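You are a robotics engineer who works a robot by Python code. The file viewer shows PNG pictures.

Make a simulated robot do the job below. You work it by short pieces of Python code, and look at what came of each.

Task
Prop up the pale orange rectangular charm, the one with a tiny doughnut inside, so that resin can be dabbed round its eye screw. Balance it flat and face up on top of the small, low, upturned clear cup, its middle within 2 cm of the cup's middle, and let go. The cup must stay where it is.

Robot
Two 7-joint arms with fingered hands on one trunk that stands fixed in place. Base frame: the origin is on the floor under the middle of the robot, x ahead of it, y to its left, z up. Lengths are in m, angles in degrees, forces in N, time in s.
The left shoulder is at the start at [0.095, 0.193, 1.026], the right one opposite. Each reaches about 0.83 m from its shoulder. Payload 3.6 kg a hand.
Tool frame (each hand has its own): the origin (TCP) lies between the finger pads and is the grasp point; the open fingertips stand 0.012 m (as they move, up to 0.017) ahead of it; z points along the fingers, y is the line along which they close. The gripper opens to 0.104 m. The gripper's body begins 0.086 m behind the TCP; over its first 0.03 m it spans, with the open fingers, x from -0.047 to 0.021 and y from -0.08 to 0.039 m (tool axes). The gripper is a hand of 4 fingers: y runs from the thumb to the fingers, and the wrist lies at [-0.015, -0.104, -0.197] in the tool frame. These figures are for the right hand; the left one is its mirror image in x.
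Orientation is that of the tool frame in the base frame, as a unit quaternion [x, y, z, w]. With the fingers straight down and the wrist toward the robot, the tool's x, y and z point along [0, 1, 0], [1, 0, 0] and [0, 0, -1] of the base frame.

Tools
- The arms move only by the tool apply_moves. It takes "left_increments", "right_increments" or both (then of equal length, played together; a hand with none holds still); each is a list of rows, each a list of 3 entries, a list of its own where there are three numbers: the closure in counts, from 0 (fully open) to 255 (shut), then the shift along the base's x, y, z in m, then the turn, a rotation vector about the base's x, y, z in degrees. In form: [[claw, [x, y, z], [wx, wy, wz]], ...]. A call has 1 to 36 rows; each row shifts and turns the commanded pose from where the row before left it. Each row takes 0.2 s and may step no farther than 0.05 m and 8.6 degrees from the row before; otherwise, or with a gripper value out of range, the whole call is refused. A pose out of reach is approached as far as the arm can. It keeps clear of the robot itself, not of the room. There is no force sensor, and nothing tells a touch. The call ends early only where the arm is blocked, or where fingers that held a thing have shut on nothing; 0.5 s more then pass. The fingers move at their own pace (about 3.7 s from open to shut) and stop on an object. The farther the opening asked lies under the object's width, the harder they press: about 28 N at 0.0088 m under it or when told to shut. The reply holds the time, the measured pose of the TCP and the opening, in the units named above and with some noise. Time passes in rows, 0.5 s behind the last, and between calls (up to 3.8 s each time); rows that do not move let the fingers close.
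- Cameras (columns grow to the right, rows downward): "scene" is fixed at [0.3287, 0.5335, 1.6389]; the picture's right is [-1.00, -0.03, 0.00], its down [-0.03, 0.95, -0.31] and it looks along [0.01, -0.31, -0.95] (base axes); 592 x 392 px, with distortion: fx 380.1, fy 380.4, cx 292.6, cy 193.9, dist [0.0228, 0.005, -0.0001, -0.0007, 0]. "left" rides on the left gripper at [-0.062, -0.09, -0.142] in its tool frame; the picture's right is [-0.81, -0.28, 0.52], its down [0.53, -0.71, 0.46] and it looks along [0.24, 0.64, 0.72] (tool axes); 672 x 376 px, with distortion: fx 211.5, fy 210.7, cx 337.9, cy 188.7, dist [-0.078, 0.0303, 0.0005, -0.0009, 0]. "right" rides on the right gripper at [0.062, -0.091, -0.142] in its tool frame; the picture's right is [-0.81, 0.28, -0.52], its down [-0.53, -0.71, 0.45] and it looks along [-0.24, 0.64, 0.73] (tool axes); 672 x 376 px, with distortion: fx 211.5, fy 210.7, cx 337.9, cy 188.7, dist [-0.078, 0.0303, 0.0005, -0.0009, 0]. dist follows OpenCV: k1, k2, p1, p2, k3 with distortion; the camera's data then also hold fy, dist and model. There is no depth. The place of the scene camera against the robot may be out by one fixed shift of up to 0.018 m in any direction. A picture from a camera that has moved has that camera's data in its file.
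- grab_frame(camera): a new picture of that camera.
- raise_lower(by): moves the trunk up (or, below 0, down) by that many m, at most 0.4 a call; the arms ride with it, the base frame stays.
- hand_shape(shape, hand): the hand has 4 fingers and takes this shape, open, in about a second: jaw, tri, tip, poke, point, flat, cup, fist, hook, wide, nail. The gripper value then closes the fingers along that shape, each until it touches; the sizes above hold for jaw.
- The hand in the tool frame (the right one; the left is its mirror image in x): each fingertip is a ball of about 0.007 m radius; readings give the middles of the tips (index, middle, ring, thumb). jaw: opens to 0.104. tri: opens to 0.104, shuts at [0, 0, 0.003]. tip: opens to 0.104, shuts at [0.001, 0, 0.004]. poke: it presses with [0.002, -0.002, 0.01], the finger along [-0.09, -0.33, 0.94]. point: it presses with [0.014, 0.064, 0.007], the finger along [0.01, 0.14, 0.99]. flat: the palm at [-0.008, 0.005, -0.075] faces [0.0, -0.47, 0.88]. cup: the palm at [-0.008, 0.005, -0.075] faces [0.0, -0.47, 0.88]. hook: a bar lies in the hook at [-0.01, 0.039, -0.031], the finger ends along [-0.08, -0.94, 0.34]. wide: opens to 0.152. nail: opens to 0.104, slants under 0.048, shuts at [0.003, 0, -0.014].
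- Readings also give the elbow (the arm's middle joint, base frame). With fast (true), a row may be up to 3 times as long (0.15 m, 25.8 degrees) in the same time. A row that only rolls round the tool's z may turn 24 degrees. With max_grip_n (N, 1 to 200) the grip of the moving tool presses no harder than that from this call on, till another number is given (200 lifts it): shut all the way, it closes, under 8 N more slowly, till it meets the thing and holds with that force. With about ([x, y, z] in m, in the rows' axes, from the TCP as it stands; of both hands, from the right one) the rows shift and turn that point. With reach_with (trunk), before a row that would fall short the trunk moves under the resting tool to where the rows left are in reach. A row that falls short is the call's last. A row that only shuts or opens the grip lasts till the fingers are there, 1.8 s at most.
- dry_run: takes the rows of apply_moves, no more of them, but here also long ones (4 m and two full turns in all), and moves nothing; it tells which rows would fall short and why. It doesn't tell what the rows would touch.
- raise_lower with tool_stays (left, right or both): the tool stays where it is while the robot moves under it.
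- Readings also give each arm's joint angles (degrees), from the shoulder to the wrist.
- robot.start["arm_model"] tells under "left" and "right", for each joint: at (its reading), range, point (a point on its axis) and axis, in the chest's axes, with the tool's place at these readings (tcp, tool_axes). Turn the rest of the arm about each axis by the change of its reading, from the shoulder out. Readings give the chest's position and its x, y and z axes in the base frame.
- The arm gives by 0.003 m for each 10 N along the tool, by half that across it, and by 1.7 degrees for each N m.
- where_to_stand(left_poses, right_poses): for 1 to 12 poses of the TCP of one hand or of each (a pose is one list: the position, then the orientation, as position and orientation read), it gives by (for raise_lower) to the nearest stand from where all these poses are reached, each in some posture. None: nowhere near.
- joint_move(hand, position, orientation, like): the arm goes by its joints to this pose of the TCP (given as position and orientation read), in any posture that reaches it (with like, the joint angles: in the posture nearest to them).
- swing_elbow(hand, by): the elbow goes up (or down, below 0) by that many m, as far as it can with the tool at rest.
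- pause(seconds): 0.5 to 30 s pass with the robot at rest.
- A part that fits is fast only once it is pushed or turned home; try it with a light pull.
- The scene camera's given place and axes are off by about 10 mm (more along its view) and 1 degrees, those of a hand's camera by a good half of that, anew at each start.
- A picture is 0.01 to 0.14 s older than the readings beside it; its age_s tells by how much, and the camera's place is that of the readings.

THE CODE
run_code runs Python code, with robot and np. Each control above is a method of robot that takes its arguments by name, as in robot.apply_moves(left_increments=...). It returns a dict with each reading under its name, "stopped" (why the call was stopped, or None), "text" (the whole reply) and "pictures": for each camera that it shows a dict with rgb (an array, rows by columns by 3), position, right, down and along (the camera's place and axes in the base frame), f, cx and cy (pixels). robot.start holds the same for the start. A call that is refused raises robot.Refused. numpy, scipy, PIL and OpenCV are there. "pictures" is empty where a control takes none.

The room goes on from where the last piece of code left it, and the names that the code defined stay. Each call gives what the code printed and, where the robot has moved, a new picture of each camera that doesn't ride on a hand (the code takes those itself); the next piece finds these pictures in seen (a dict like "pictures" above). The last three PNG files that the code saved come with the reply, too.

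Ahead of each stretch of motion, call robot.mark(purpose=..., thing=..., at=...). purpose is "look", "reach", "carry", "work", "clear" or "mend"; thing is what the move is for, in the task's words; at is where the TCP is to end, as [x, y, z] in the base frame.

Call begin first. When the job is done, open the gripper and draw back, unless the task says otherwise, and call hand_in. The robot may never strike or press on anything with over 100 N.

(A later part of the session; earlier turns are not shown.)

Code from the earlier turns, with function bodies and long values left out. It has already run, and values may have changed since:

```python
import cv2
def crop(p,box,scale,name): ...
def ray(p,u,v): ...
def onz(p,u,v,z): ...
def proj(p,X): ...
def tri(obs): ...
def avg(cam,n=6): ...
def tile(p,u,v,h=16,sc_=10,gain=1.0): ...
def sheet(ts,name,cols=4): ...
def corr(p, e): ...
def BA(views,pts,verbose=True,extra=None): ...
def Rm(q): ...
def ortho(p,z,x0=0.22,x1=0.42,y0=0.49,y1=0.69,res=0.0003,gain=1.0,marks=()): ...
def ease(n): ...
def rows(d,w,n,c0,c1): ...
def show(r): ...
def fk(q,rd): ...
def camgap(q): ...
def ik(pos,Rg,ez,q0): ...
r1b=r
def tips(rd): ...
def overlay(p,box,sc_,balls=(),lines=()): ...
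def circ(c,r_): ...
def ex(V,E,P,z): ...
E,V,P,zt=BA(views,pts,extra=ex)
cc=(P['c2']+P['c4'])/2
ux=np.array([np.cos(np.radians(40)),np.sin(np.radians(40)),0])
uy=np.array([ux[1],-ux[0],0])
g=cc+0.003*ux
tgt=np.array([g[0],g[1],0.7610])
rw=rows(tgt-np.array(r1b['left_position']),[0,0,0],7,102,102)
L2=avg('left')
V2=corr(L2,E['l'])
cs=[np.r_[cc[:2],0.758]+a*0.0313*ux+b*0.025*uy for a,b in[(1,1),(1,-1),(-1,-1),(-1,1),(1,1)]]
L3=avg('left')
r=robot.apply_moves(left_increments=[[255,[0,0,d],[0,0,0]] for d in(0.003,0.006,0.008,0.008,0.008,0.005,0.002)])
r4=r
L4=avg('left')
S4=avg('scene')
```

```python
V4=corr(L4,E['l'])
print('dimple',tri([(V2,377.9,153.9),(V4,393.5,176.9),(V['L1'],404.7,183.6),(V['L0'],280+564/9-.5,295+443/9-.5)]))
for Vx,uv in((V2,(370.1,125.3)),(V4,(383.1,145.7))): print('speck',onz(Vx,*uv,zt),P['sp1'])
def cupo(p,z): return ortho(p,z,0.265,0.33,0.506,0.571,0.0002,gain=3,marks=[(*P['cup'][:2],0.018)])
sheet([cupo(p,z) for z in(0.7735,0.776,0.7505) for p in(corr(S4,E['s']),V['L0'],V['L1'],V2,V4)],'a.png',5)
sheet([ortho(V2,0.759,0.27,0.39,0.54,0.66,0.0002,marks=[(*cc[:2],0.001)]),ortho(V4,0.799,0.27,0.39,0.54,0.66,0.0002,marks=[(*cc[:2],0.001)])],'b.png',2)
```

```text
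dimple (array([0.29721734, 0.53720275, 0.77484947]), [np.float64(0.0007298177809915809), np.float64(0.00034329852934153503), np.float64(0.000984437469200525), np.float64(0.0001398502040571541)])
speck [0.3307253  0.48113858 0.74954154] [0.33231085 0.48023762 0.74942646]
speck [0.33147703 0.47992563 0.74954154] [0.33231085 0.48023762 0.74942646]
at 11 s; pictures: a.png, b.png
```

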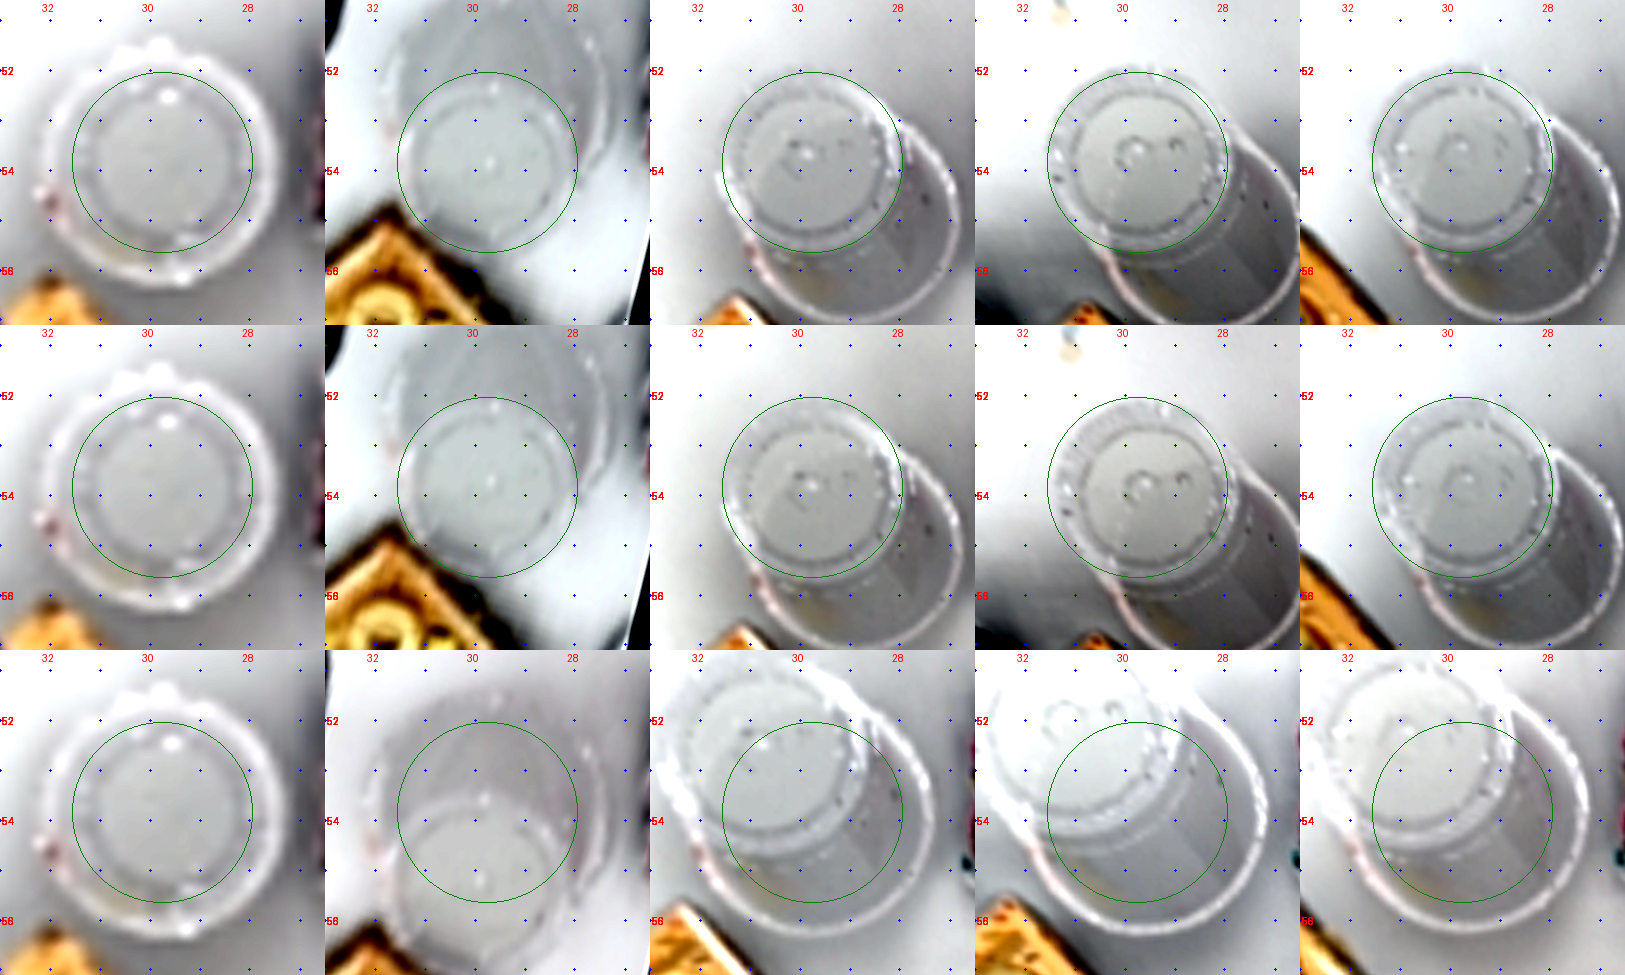

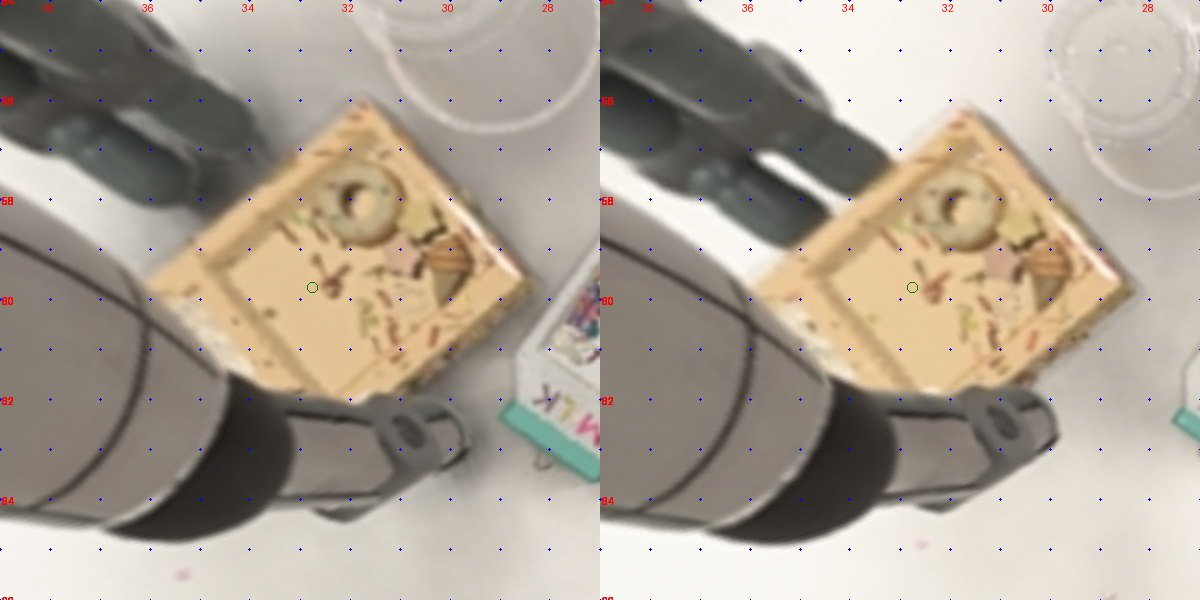

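```python
d=np.array([-0.0287,-0.061,0.7866-0.8014])
robot.mark(purpose='carry',thing='pale orange rectangular charm',at=(np.array(r4['left_position'])+d).tolist())
exy=np.r_[ease(7),np.zeros(4)]; ez=np.r_[np.zeros(4),ease(7)]
r=robot.apply_moves(left_increments=[[255,[d[0]*a,d[1]*a,d[2]*b],[0,0,0]] for a,b in zip(exy,ez)]);show(r)
r5=r;L5=avg('left');V5=corr(L5,E['l']);S5=avg('scene')
print(tips(r))
crop(L5,(260,110,480,330),5,'b.png')
cup=np.array([0.297,0.538,0.7745])
sheet([ortho(V5,0.7838,0.24,0.36,0.48,0.60,0.0002,marks=[(*cup[:2],0.001),(*cup[:2],0.018)]),ortho(V5,0.7505,0.24,0.36,0.48,0.60,0.0002,marks=[(*cup[:2],0.026)])],'a.png',2)
```

```text
{'stopped': None, 'time': 13.1, 'left_position': [0.3015, 0.5382, 0.7881], 'left_orientation': [0.939, 0.344, 0.0, 0.002], 'left_width': 0.0463, 'left_shape': 'tri', 'left_fingertips': [[-0.0095, 0.0277, 0.0042], [0.01, 0.0277, 0.0045], [0.0246, -0.0043, -0.0636], [0.0003, -0.0348, 0.0023]], 'left_joint angles': [-43.7, 65.1, 77.6, 90.9, 122.2, -77.2, -78.5], 'left_elbow': [-0.0082, 0.4906, 1.0008], "left joints allow a turn about the tool's z of": [90.0, -190.0], 'chest position': [0.0796, -0.0002, 1.0398]}
[[0.31214802 0.51090293 0.78401714]
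 [0.32703361 0.52349866 0.78369031]
 [0.31741295 0.55761262 0.85164949]
 [0.27925163 0.5649492  0.7856689 ]]
at 13 s; pictures: scene, b.png, a.png
```

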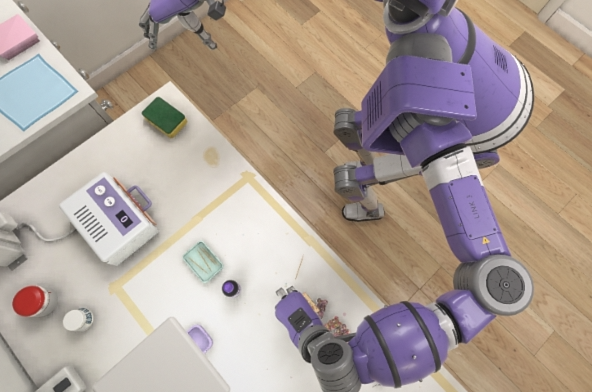

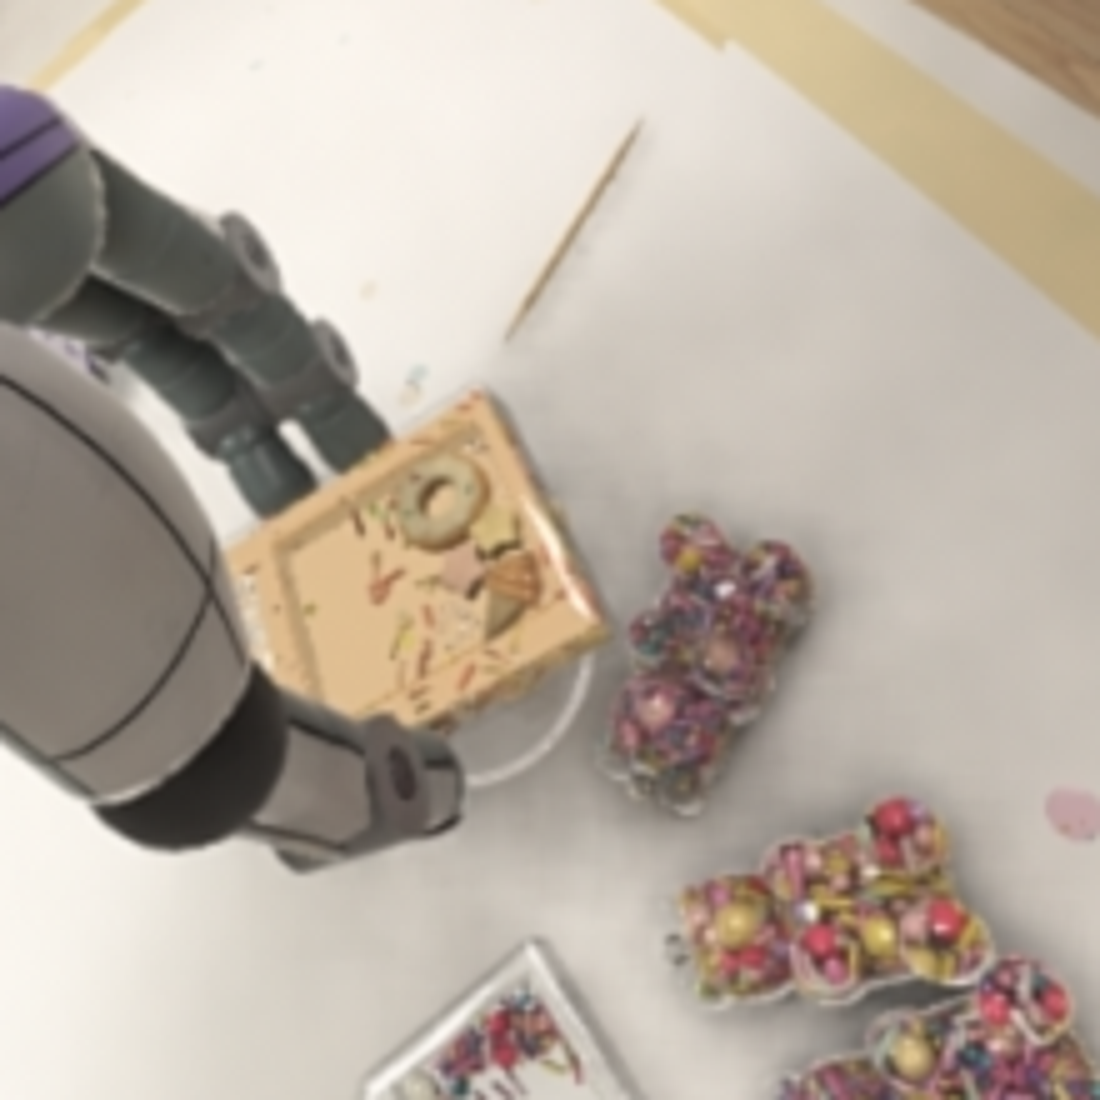

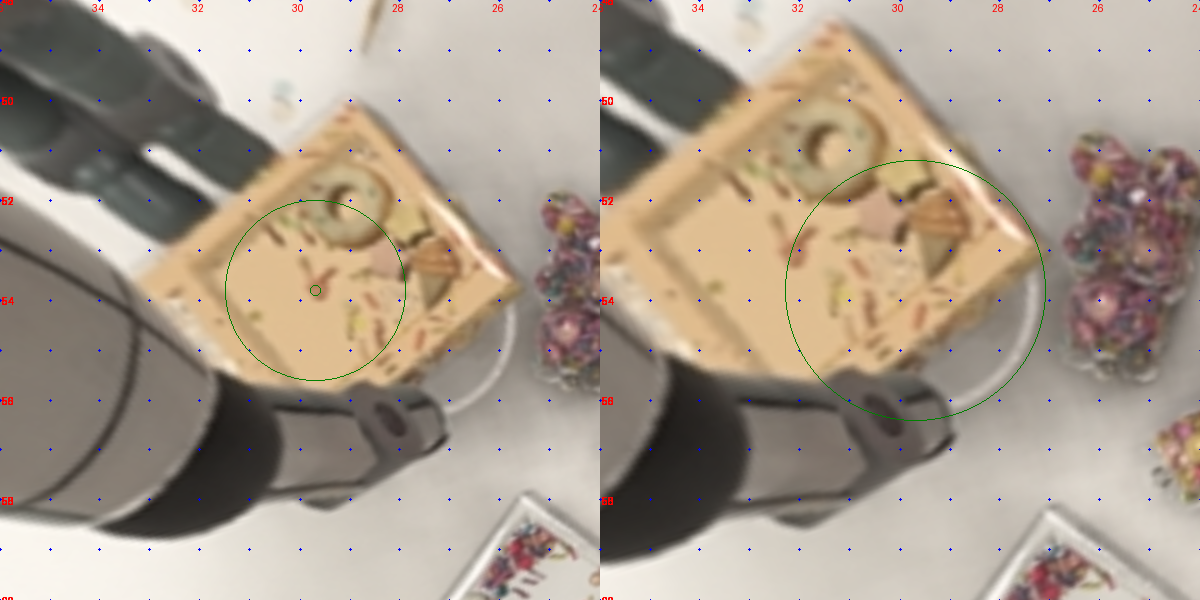

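```python
for n,p in(('L2',L2),('L3',L3),('L4',L4),('L5',L5)): print(n,p['position'].round(4),p['along'].round(4))
def flow(a,b,ps):
    A=cv2.cvtColor(a['rgb'],cv2.COLOR_RGB2GRAY).astype(np.float32);B=cv2.cvtColor(b['rgb'],cv2.COLOR_RGB2GRAY).astype(np.float32)
    out=[]
    for u,v in ps:
        t=cv2.resize(A[v-8:v+9,u-8:u+9],None,fx=8,fy=8,interpolation=cv2.INTER_CUBIC);w=cv2.resize(B[v-12:v+13,u-12:u+13],None,fx=8,fy=8,interpolation=cv2.INTER_CUBIC)
        m=cv2.matchTemplate(w,t,cv2.TM_CCOEFF_NORMED);_,sc_,_,l=cv2.minMaxLoc(m);out.append((l[0]/8-4,l[1]/8-4,round(sc_,2)))
    return out
ps=[(347,209),(362,226),(337,226),(319,221),(340,264),(312,203)]
print(flow(L3,L4,ps));print(flow(L4,L5,ps))
print(onz(V5,260+418/5-.5,110+377/5-.5,zt),P['sp1'],onz(V5,260+1073/5-.5,110+815/5-.5,zt),P['sp6'])
```

```text
L2 [0.2235 0.6278 0.9036] [ 0.6013 -0.3368 -0.7245]
L3 [0.2233 0.6279 0.9034] [ 0.6013 -0.336  -0.725 ]
L4 [0.2233 0.6286 0.9417] [ 0.603  -0.3374 -0.7228]
L5 [0.1948 0.568  0.9278] [ 0.6037 -0.337  -0.7226]
[(0.25, 0.375, 0.94), (0.125, 0.25, 0.97), (0.25, 0.5, 0.96), (0.625, 0.375, 0.92), (0.0, 0.125, 0.97), (0.125, 1.125, 0.93)]
[(-0.25, 0.125, 0.98), (-0.25, 0.5, 0.96), (-0.25, 0.125, 0.98), (-0.5, -0.125, 0.97), (0.25, 0.375, 0.95), (-0.125, -0.125, 0.99)]
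[0.33059001 0.48130166 0.74954154] [0.33231085 0.48023762 0.74942646] [0.19960651 0.54259239 0.74954154] [0.19979114 0.54242367 0.74951027]
at 13 s; pictures: none, as the robot has not moved
```

```python
robot.mark(purpose='carry',thing='pale orange rectangular charm',at=[0.3013,0.5385,0.786])
r=robot.apply_moves(left_increments=[[255,[0,0,-0.0008],[0,0,0]]]);show(r)
robot.mark(purpose='clear',thing='pale orange rectangular charm',at=[0.3013,0.5385,0.786])
r=robot.apply_moves(left_increments=[[85,[0,0,0],[0,0,0]]]);show(r)
r6=r;L6=avg('left');V6=corr(L6,E['l'])
print(L6['position'],flow(L5,L6,ps[:4]))
crop(L6,(260,110,480,330),5,'b.png')
```

```text
{'stopped': None, 'time': 13.3, 'left_position': [0.3016, 0.5382, 0.7879], 'left_orientation': [0.939, 0.344, 0.0, 0.001], 'left_width': 0.0463, 'left_shape': 'tri', 'left_fingertips': [[-0.0095, 0.0277, 0.0042], [0.01, 0.0277, 0.0045], [0.0246, -0.0043, -0.0636], [0.0003, -0.0348, 0.0023]], 'left_joint angles': [-43.6, 65.2, 77.6, 90.9, 122.2, -77.2, -78.5], 'left_elbow': [-0.0082, 0.4906, 1.0008], "left joints allow a turn about the tool's z of": [90.0, -190.0], 'chest position': [0.0795, -0.0002, 1.0397]}
{'stopped': None, 'time': 14.6, 'left_position': [0.3002, 0.5382, 0.7847], 'left_orientation': [0.939, 0.344, -0.001, 0.002], 'left_width': 0.0704, 'left_shape': 'tri', 'left_fingertips': [[-0.0091, 0.0412, 0.0042], [0.0086, 0.0418, 0.0045], [0.0248, -0.0074, -0.0569], [-0.0003, -0.0423, 0.0031]], 'left_joint angles': [-43.6, 65.2, 77.1, 90.9, 122.2, -76.9, -78.7], 'left_elbow': [-0.0074, 0.489, 1.0032], "left joints allow a turn about the tool's z of": [90.0, -190.0], 'chest position': [0.0797, 0.0, 1.0397]}
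[0.1953 0.5671 0.9261] [(-1.875, -1.5, 0.94), (-1.5, -1.5, 0.97), (-1.75, -1.375, 0.96), (-2.0, -0.875, 0.88)]
at 15 s; pictures: scene, b.png
```

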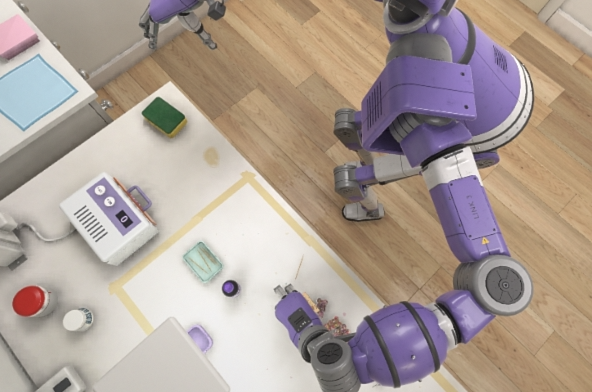

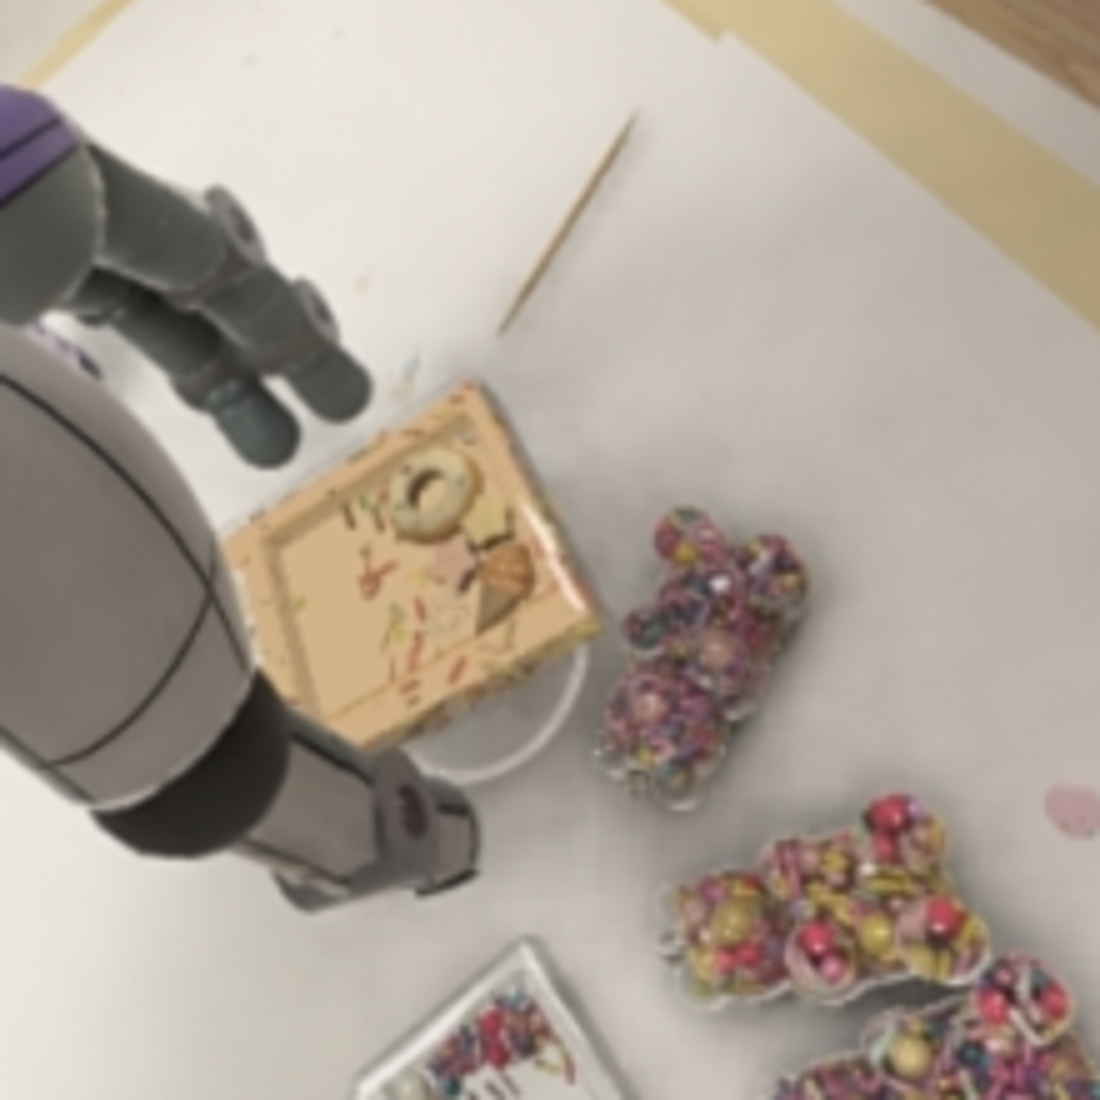

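```python
d=np.array([0.33,0.46,0.92])-np.array(r6['left_position'])
ez=ease(11); exy=np.r_[np.zeros(3),ease(8)]; cs_=np.linspace(85,0,9)[1:].tolist()+[0,0,0]
rw=[[int(c),[d[0]*a,d[1]*a,d[2]*b],[0,0,35*a]] for a,b,c in zip(exy,ez,cs_)]
t=robot.dry_run(left_increments=rw)['text'];print(t)
if t.startswith('every row is in reach'):
    robot.mark(purpose='clear',thing='pale orange rectangular charm',at=[0.33,0.46,0.92])
    r=robot.apply_moves(left_increments=rw);show(r)
    L7=avg('left');V7=corr(L7,E['l']);S7=corr(avg('scene'),E['s'])
    mk=[(*cup[:2],0.001),(*cup[:2],0.024)]
    sheet([ortho(V['S0'],0.7505,0.2,0.4,0.48,0.68,marks=mk),ortho(S7,0.784,0.2,0.4,0.48,0.68,marks=mk)],'a.png',2)
    u,v=proj(V7,cup)[0].astype(int)
    overlay(V7,(u-75,v-60,u+75,v+70),7,[],[circ([*cup[:2],0.7505],0.024)]).save('b.png')
```

```text
every row is in reach
left fingertips at the last pose, as now bent (base frame): [[0.368, 0.441, 0.917], [0.373, 0.458, 0.917], [0.33, 0.486, 0.978], [0.289, 0.471, 0.918]]
{'stopped': None, 'time': 17.1, 'left_position': [0.3314, 0.4614, 0.9196], 'left_orientation': [0.794, 0.608, 0.0, -0.003], 'left_width': 0.1036, 'left_shape': 'tri', 'left_fingertips': [[-0.0094, 0.0593, 0.0028], [0.0078, 0.0587, 0.0044], [0.0248, -0.0073, -0.0551], [0.0001, -0.0589, 0.0016]], 'left_joint angles': [-43.6, 60.2, 102.1, 120.3, 104.8, -74.6, -13.6], 'left_elbow': [-0.0341, 0.4763, 1.013], "left joints allow a turn about the tool's z of": [90.0, -90.0], 'chest position': [0.0784, -0.0006, 1.0426]}
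at 17 s; pictures: scene, a.png, b.png
```

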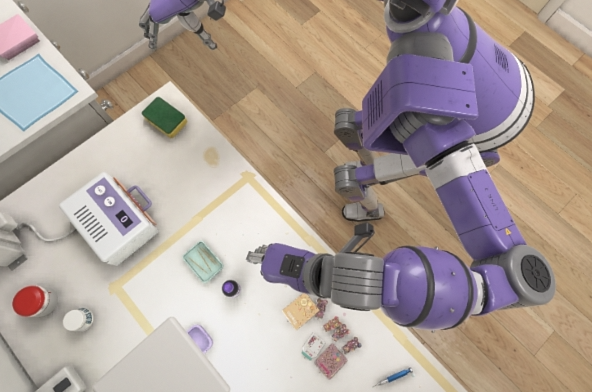

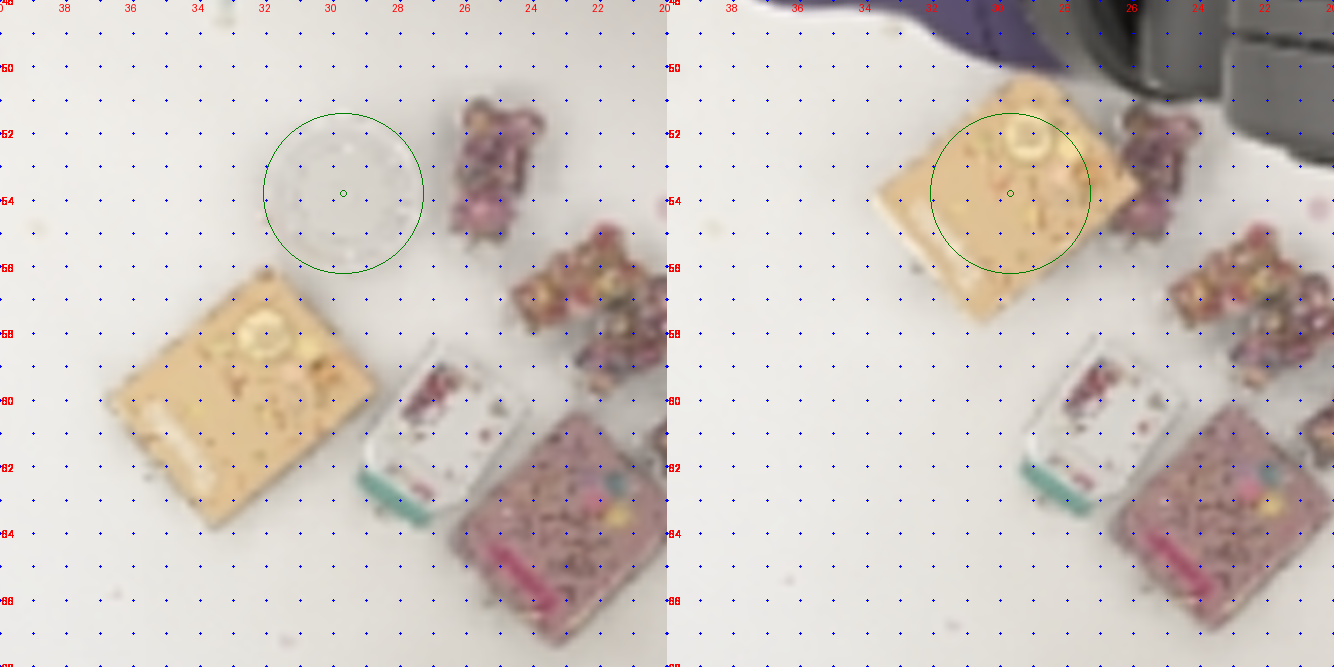

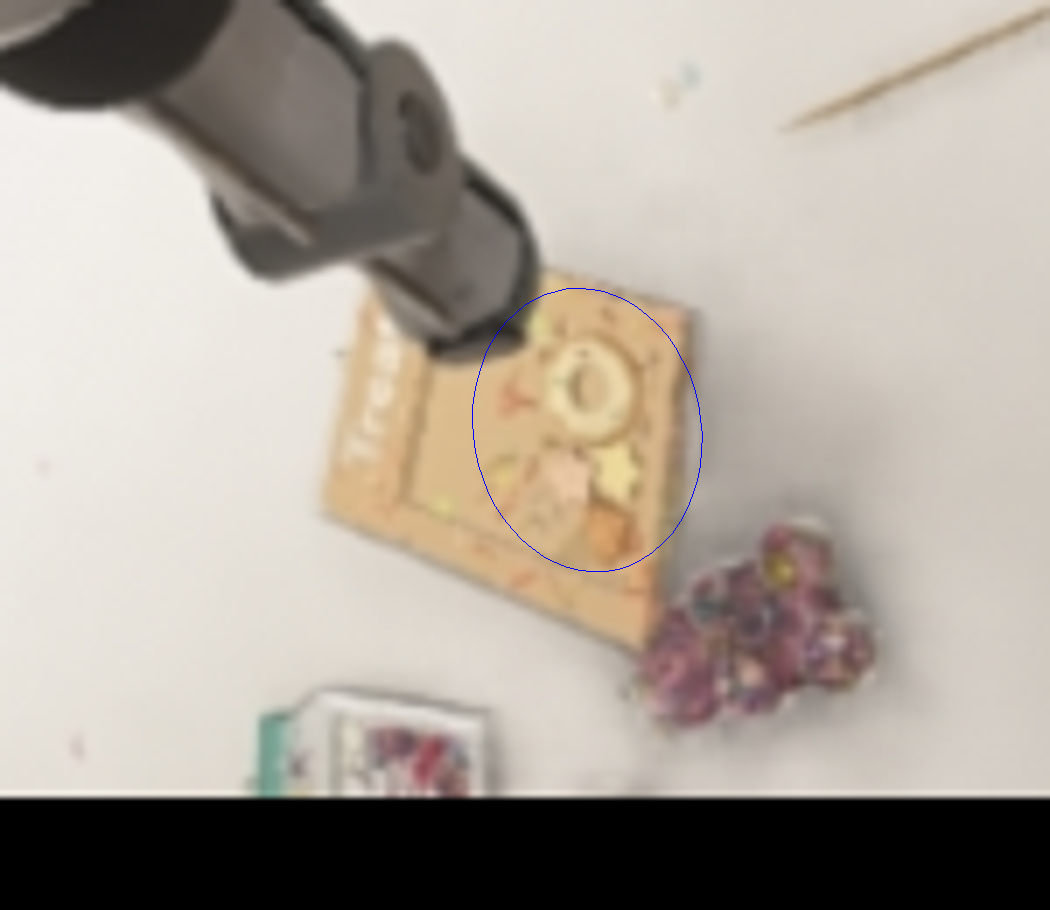

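```python
f7=lambda x,y:(V7,u-75+x/7-.5,v-60+y/7-.5)
f6=lambda x,y:(V6,260+x/5-.5,110+y/5-.5)
def fs(x,y): return (S7,*proj(S7,np.array([0.4-(x-667)*0.0003,0.48+y*0.0003,0.784]))[0])
print('c1',tri([f7(690,308),f6(470,378)]))
print('c4',tri([f7(640,648),f6(592,618),fs(1139,188)]))
print('c3',tri([f7(320,510),fs(982,324)]))
print('bear foot',tri([f7(780,570),f6(683,550),(V2,260+905/5-.5,110+158/5-.5)]))
print('bear arm',tri([f7(708,603),f6(645,625),(V2,260+870/5-.5,110+237/5-.5)]))
print('bear nose',tri([f7(678,672),f6(650,705),(V2,260+883/5-.5,110+297/5-.5)]))
a=onz(*fs(1139,188),0.784);b=onz(*fs(875,192),0.784);print('centre offset',((a+b)/2-cup)[:2])
```

```text
c1 (array([0.29163269, 0.49778665, 0.78344242]), [np.float64(0.00030802117020853836), np.float64(0.00030802117020830525)])
c4 (array([0.25836992, 0.53584122, 0.78491316]), [np.float64(0.0006089261053401877), np.float64(0.0010166319901752667), np.float64(0.0005802574407408469)])
c3 (array([0.30629962, 0.57668649, 0.78588459]), [np.float64(0.0008839339328118626), np.float64(0.0008839339328117621)])
bear foot (array([0.25628525, 0.51689488, 0.7607207 ]), [np.float64(0.001001945194471893), np.float64(0.0010999303899997517), np.float64(0.0012603697975030767)])
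bear arm (array([0.25956008, 0.53068674, 0.76053593]), [np.float64(0.0011195605354533298), np.float64(0.0016315947881539738), np.float64(0.0014988394482476045)])
bear nose (array([0.25553162, 0.54209623, 0.76095824]), [np.float64(0.0003277158440370201), np.float64(0.0008075433596103257), np.float64(0.0006610483019353251)])
centre offset [ 0.001 -0.001]
at 17 s; pictures: none, as the robot has not moved
```

Request:
hand_in()

```text
Handed in.
```

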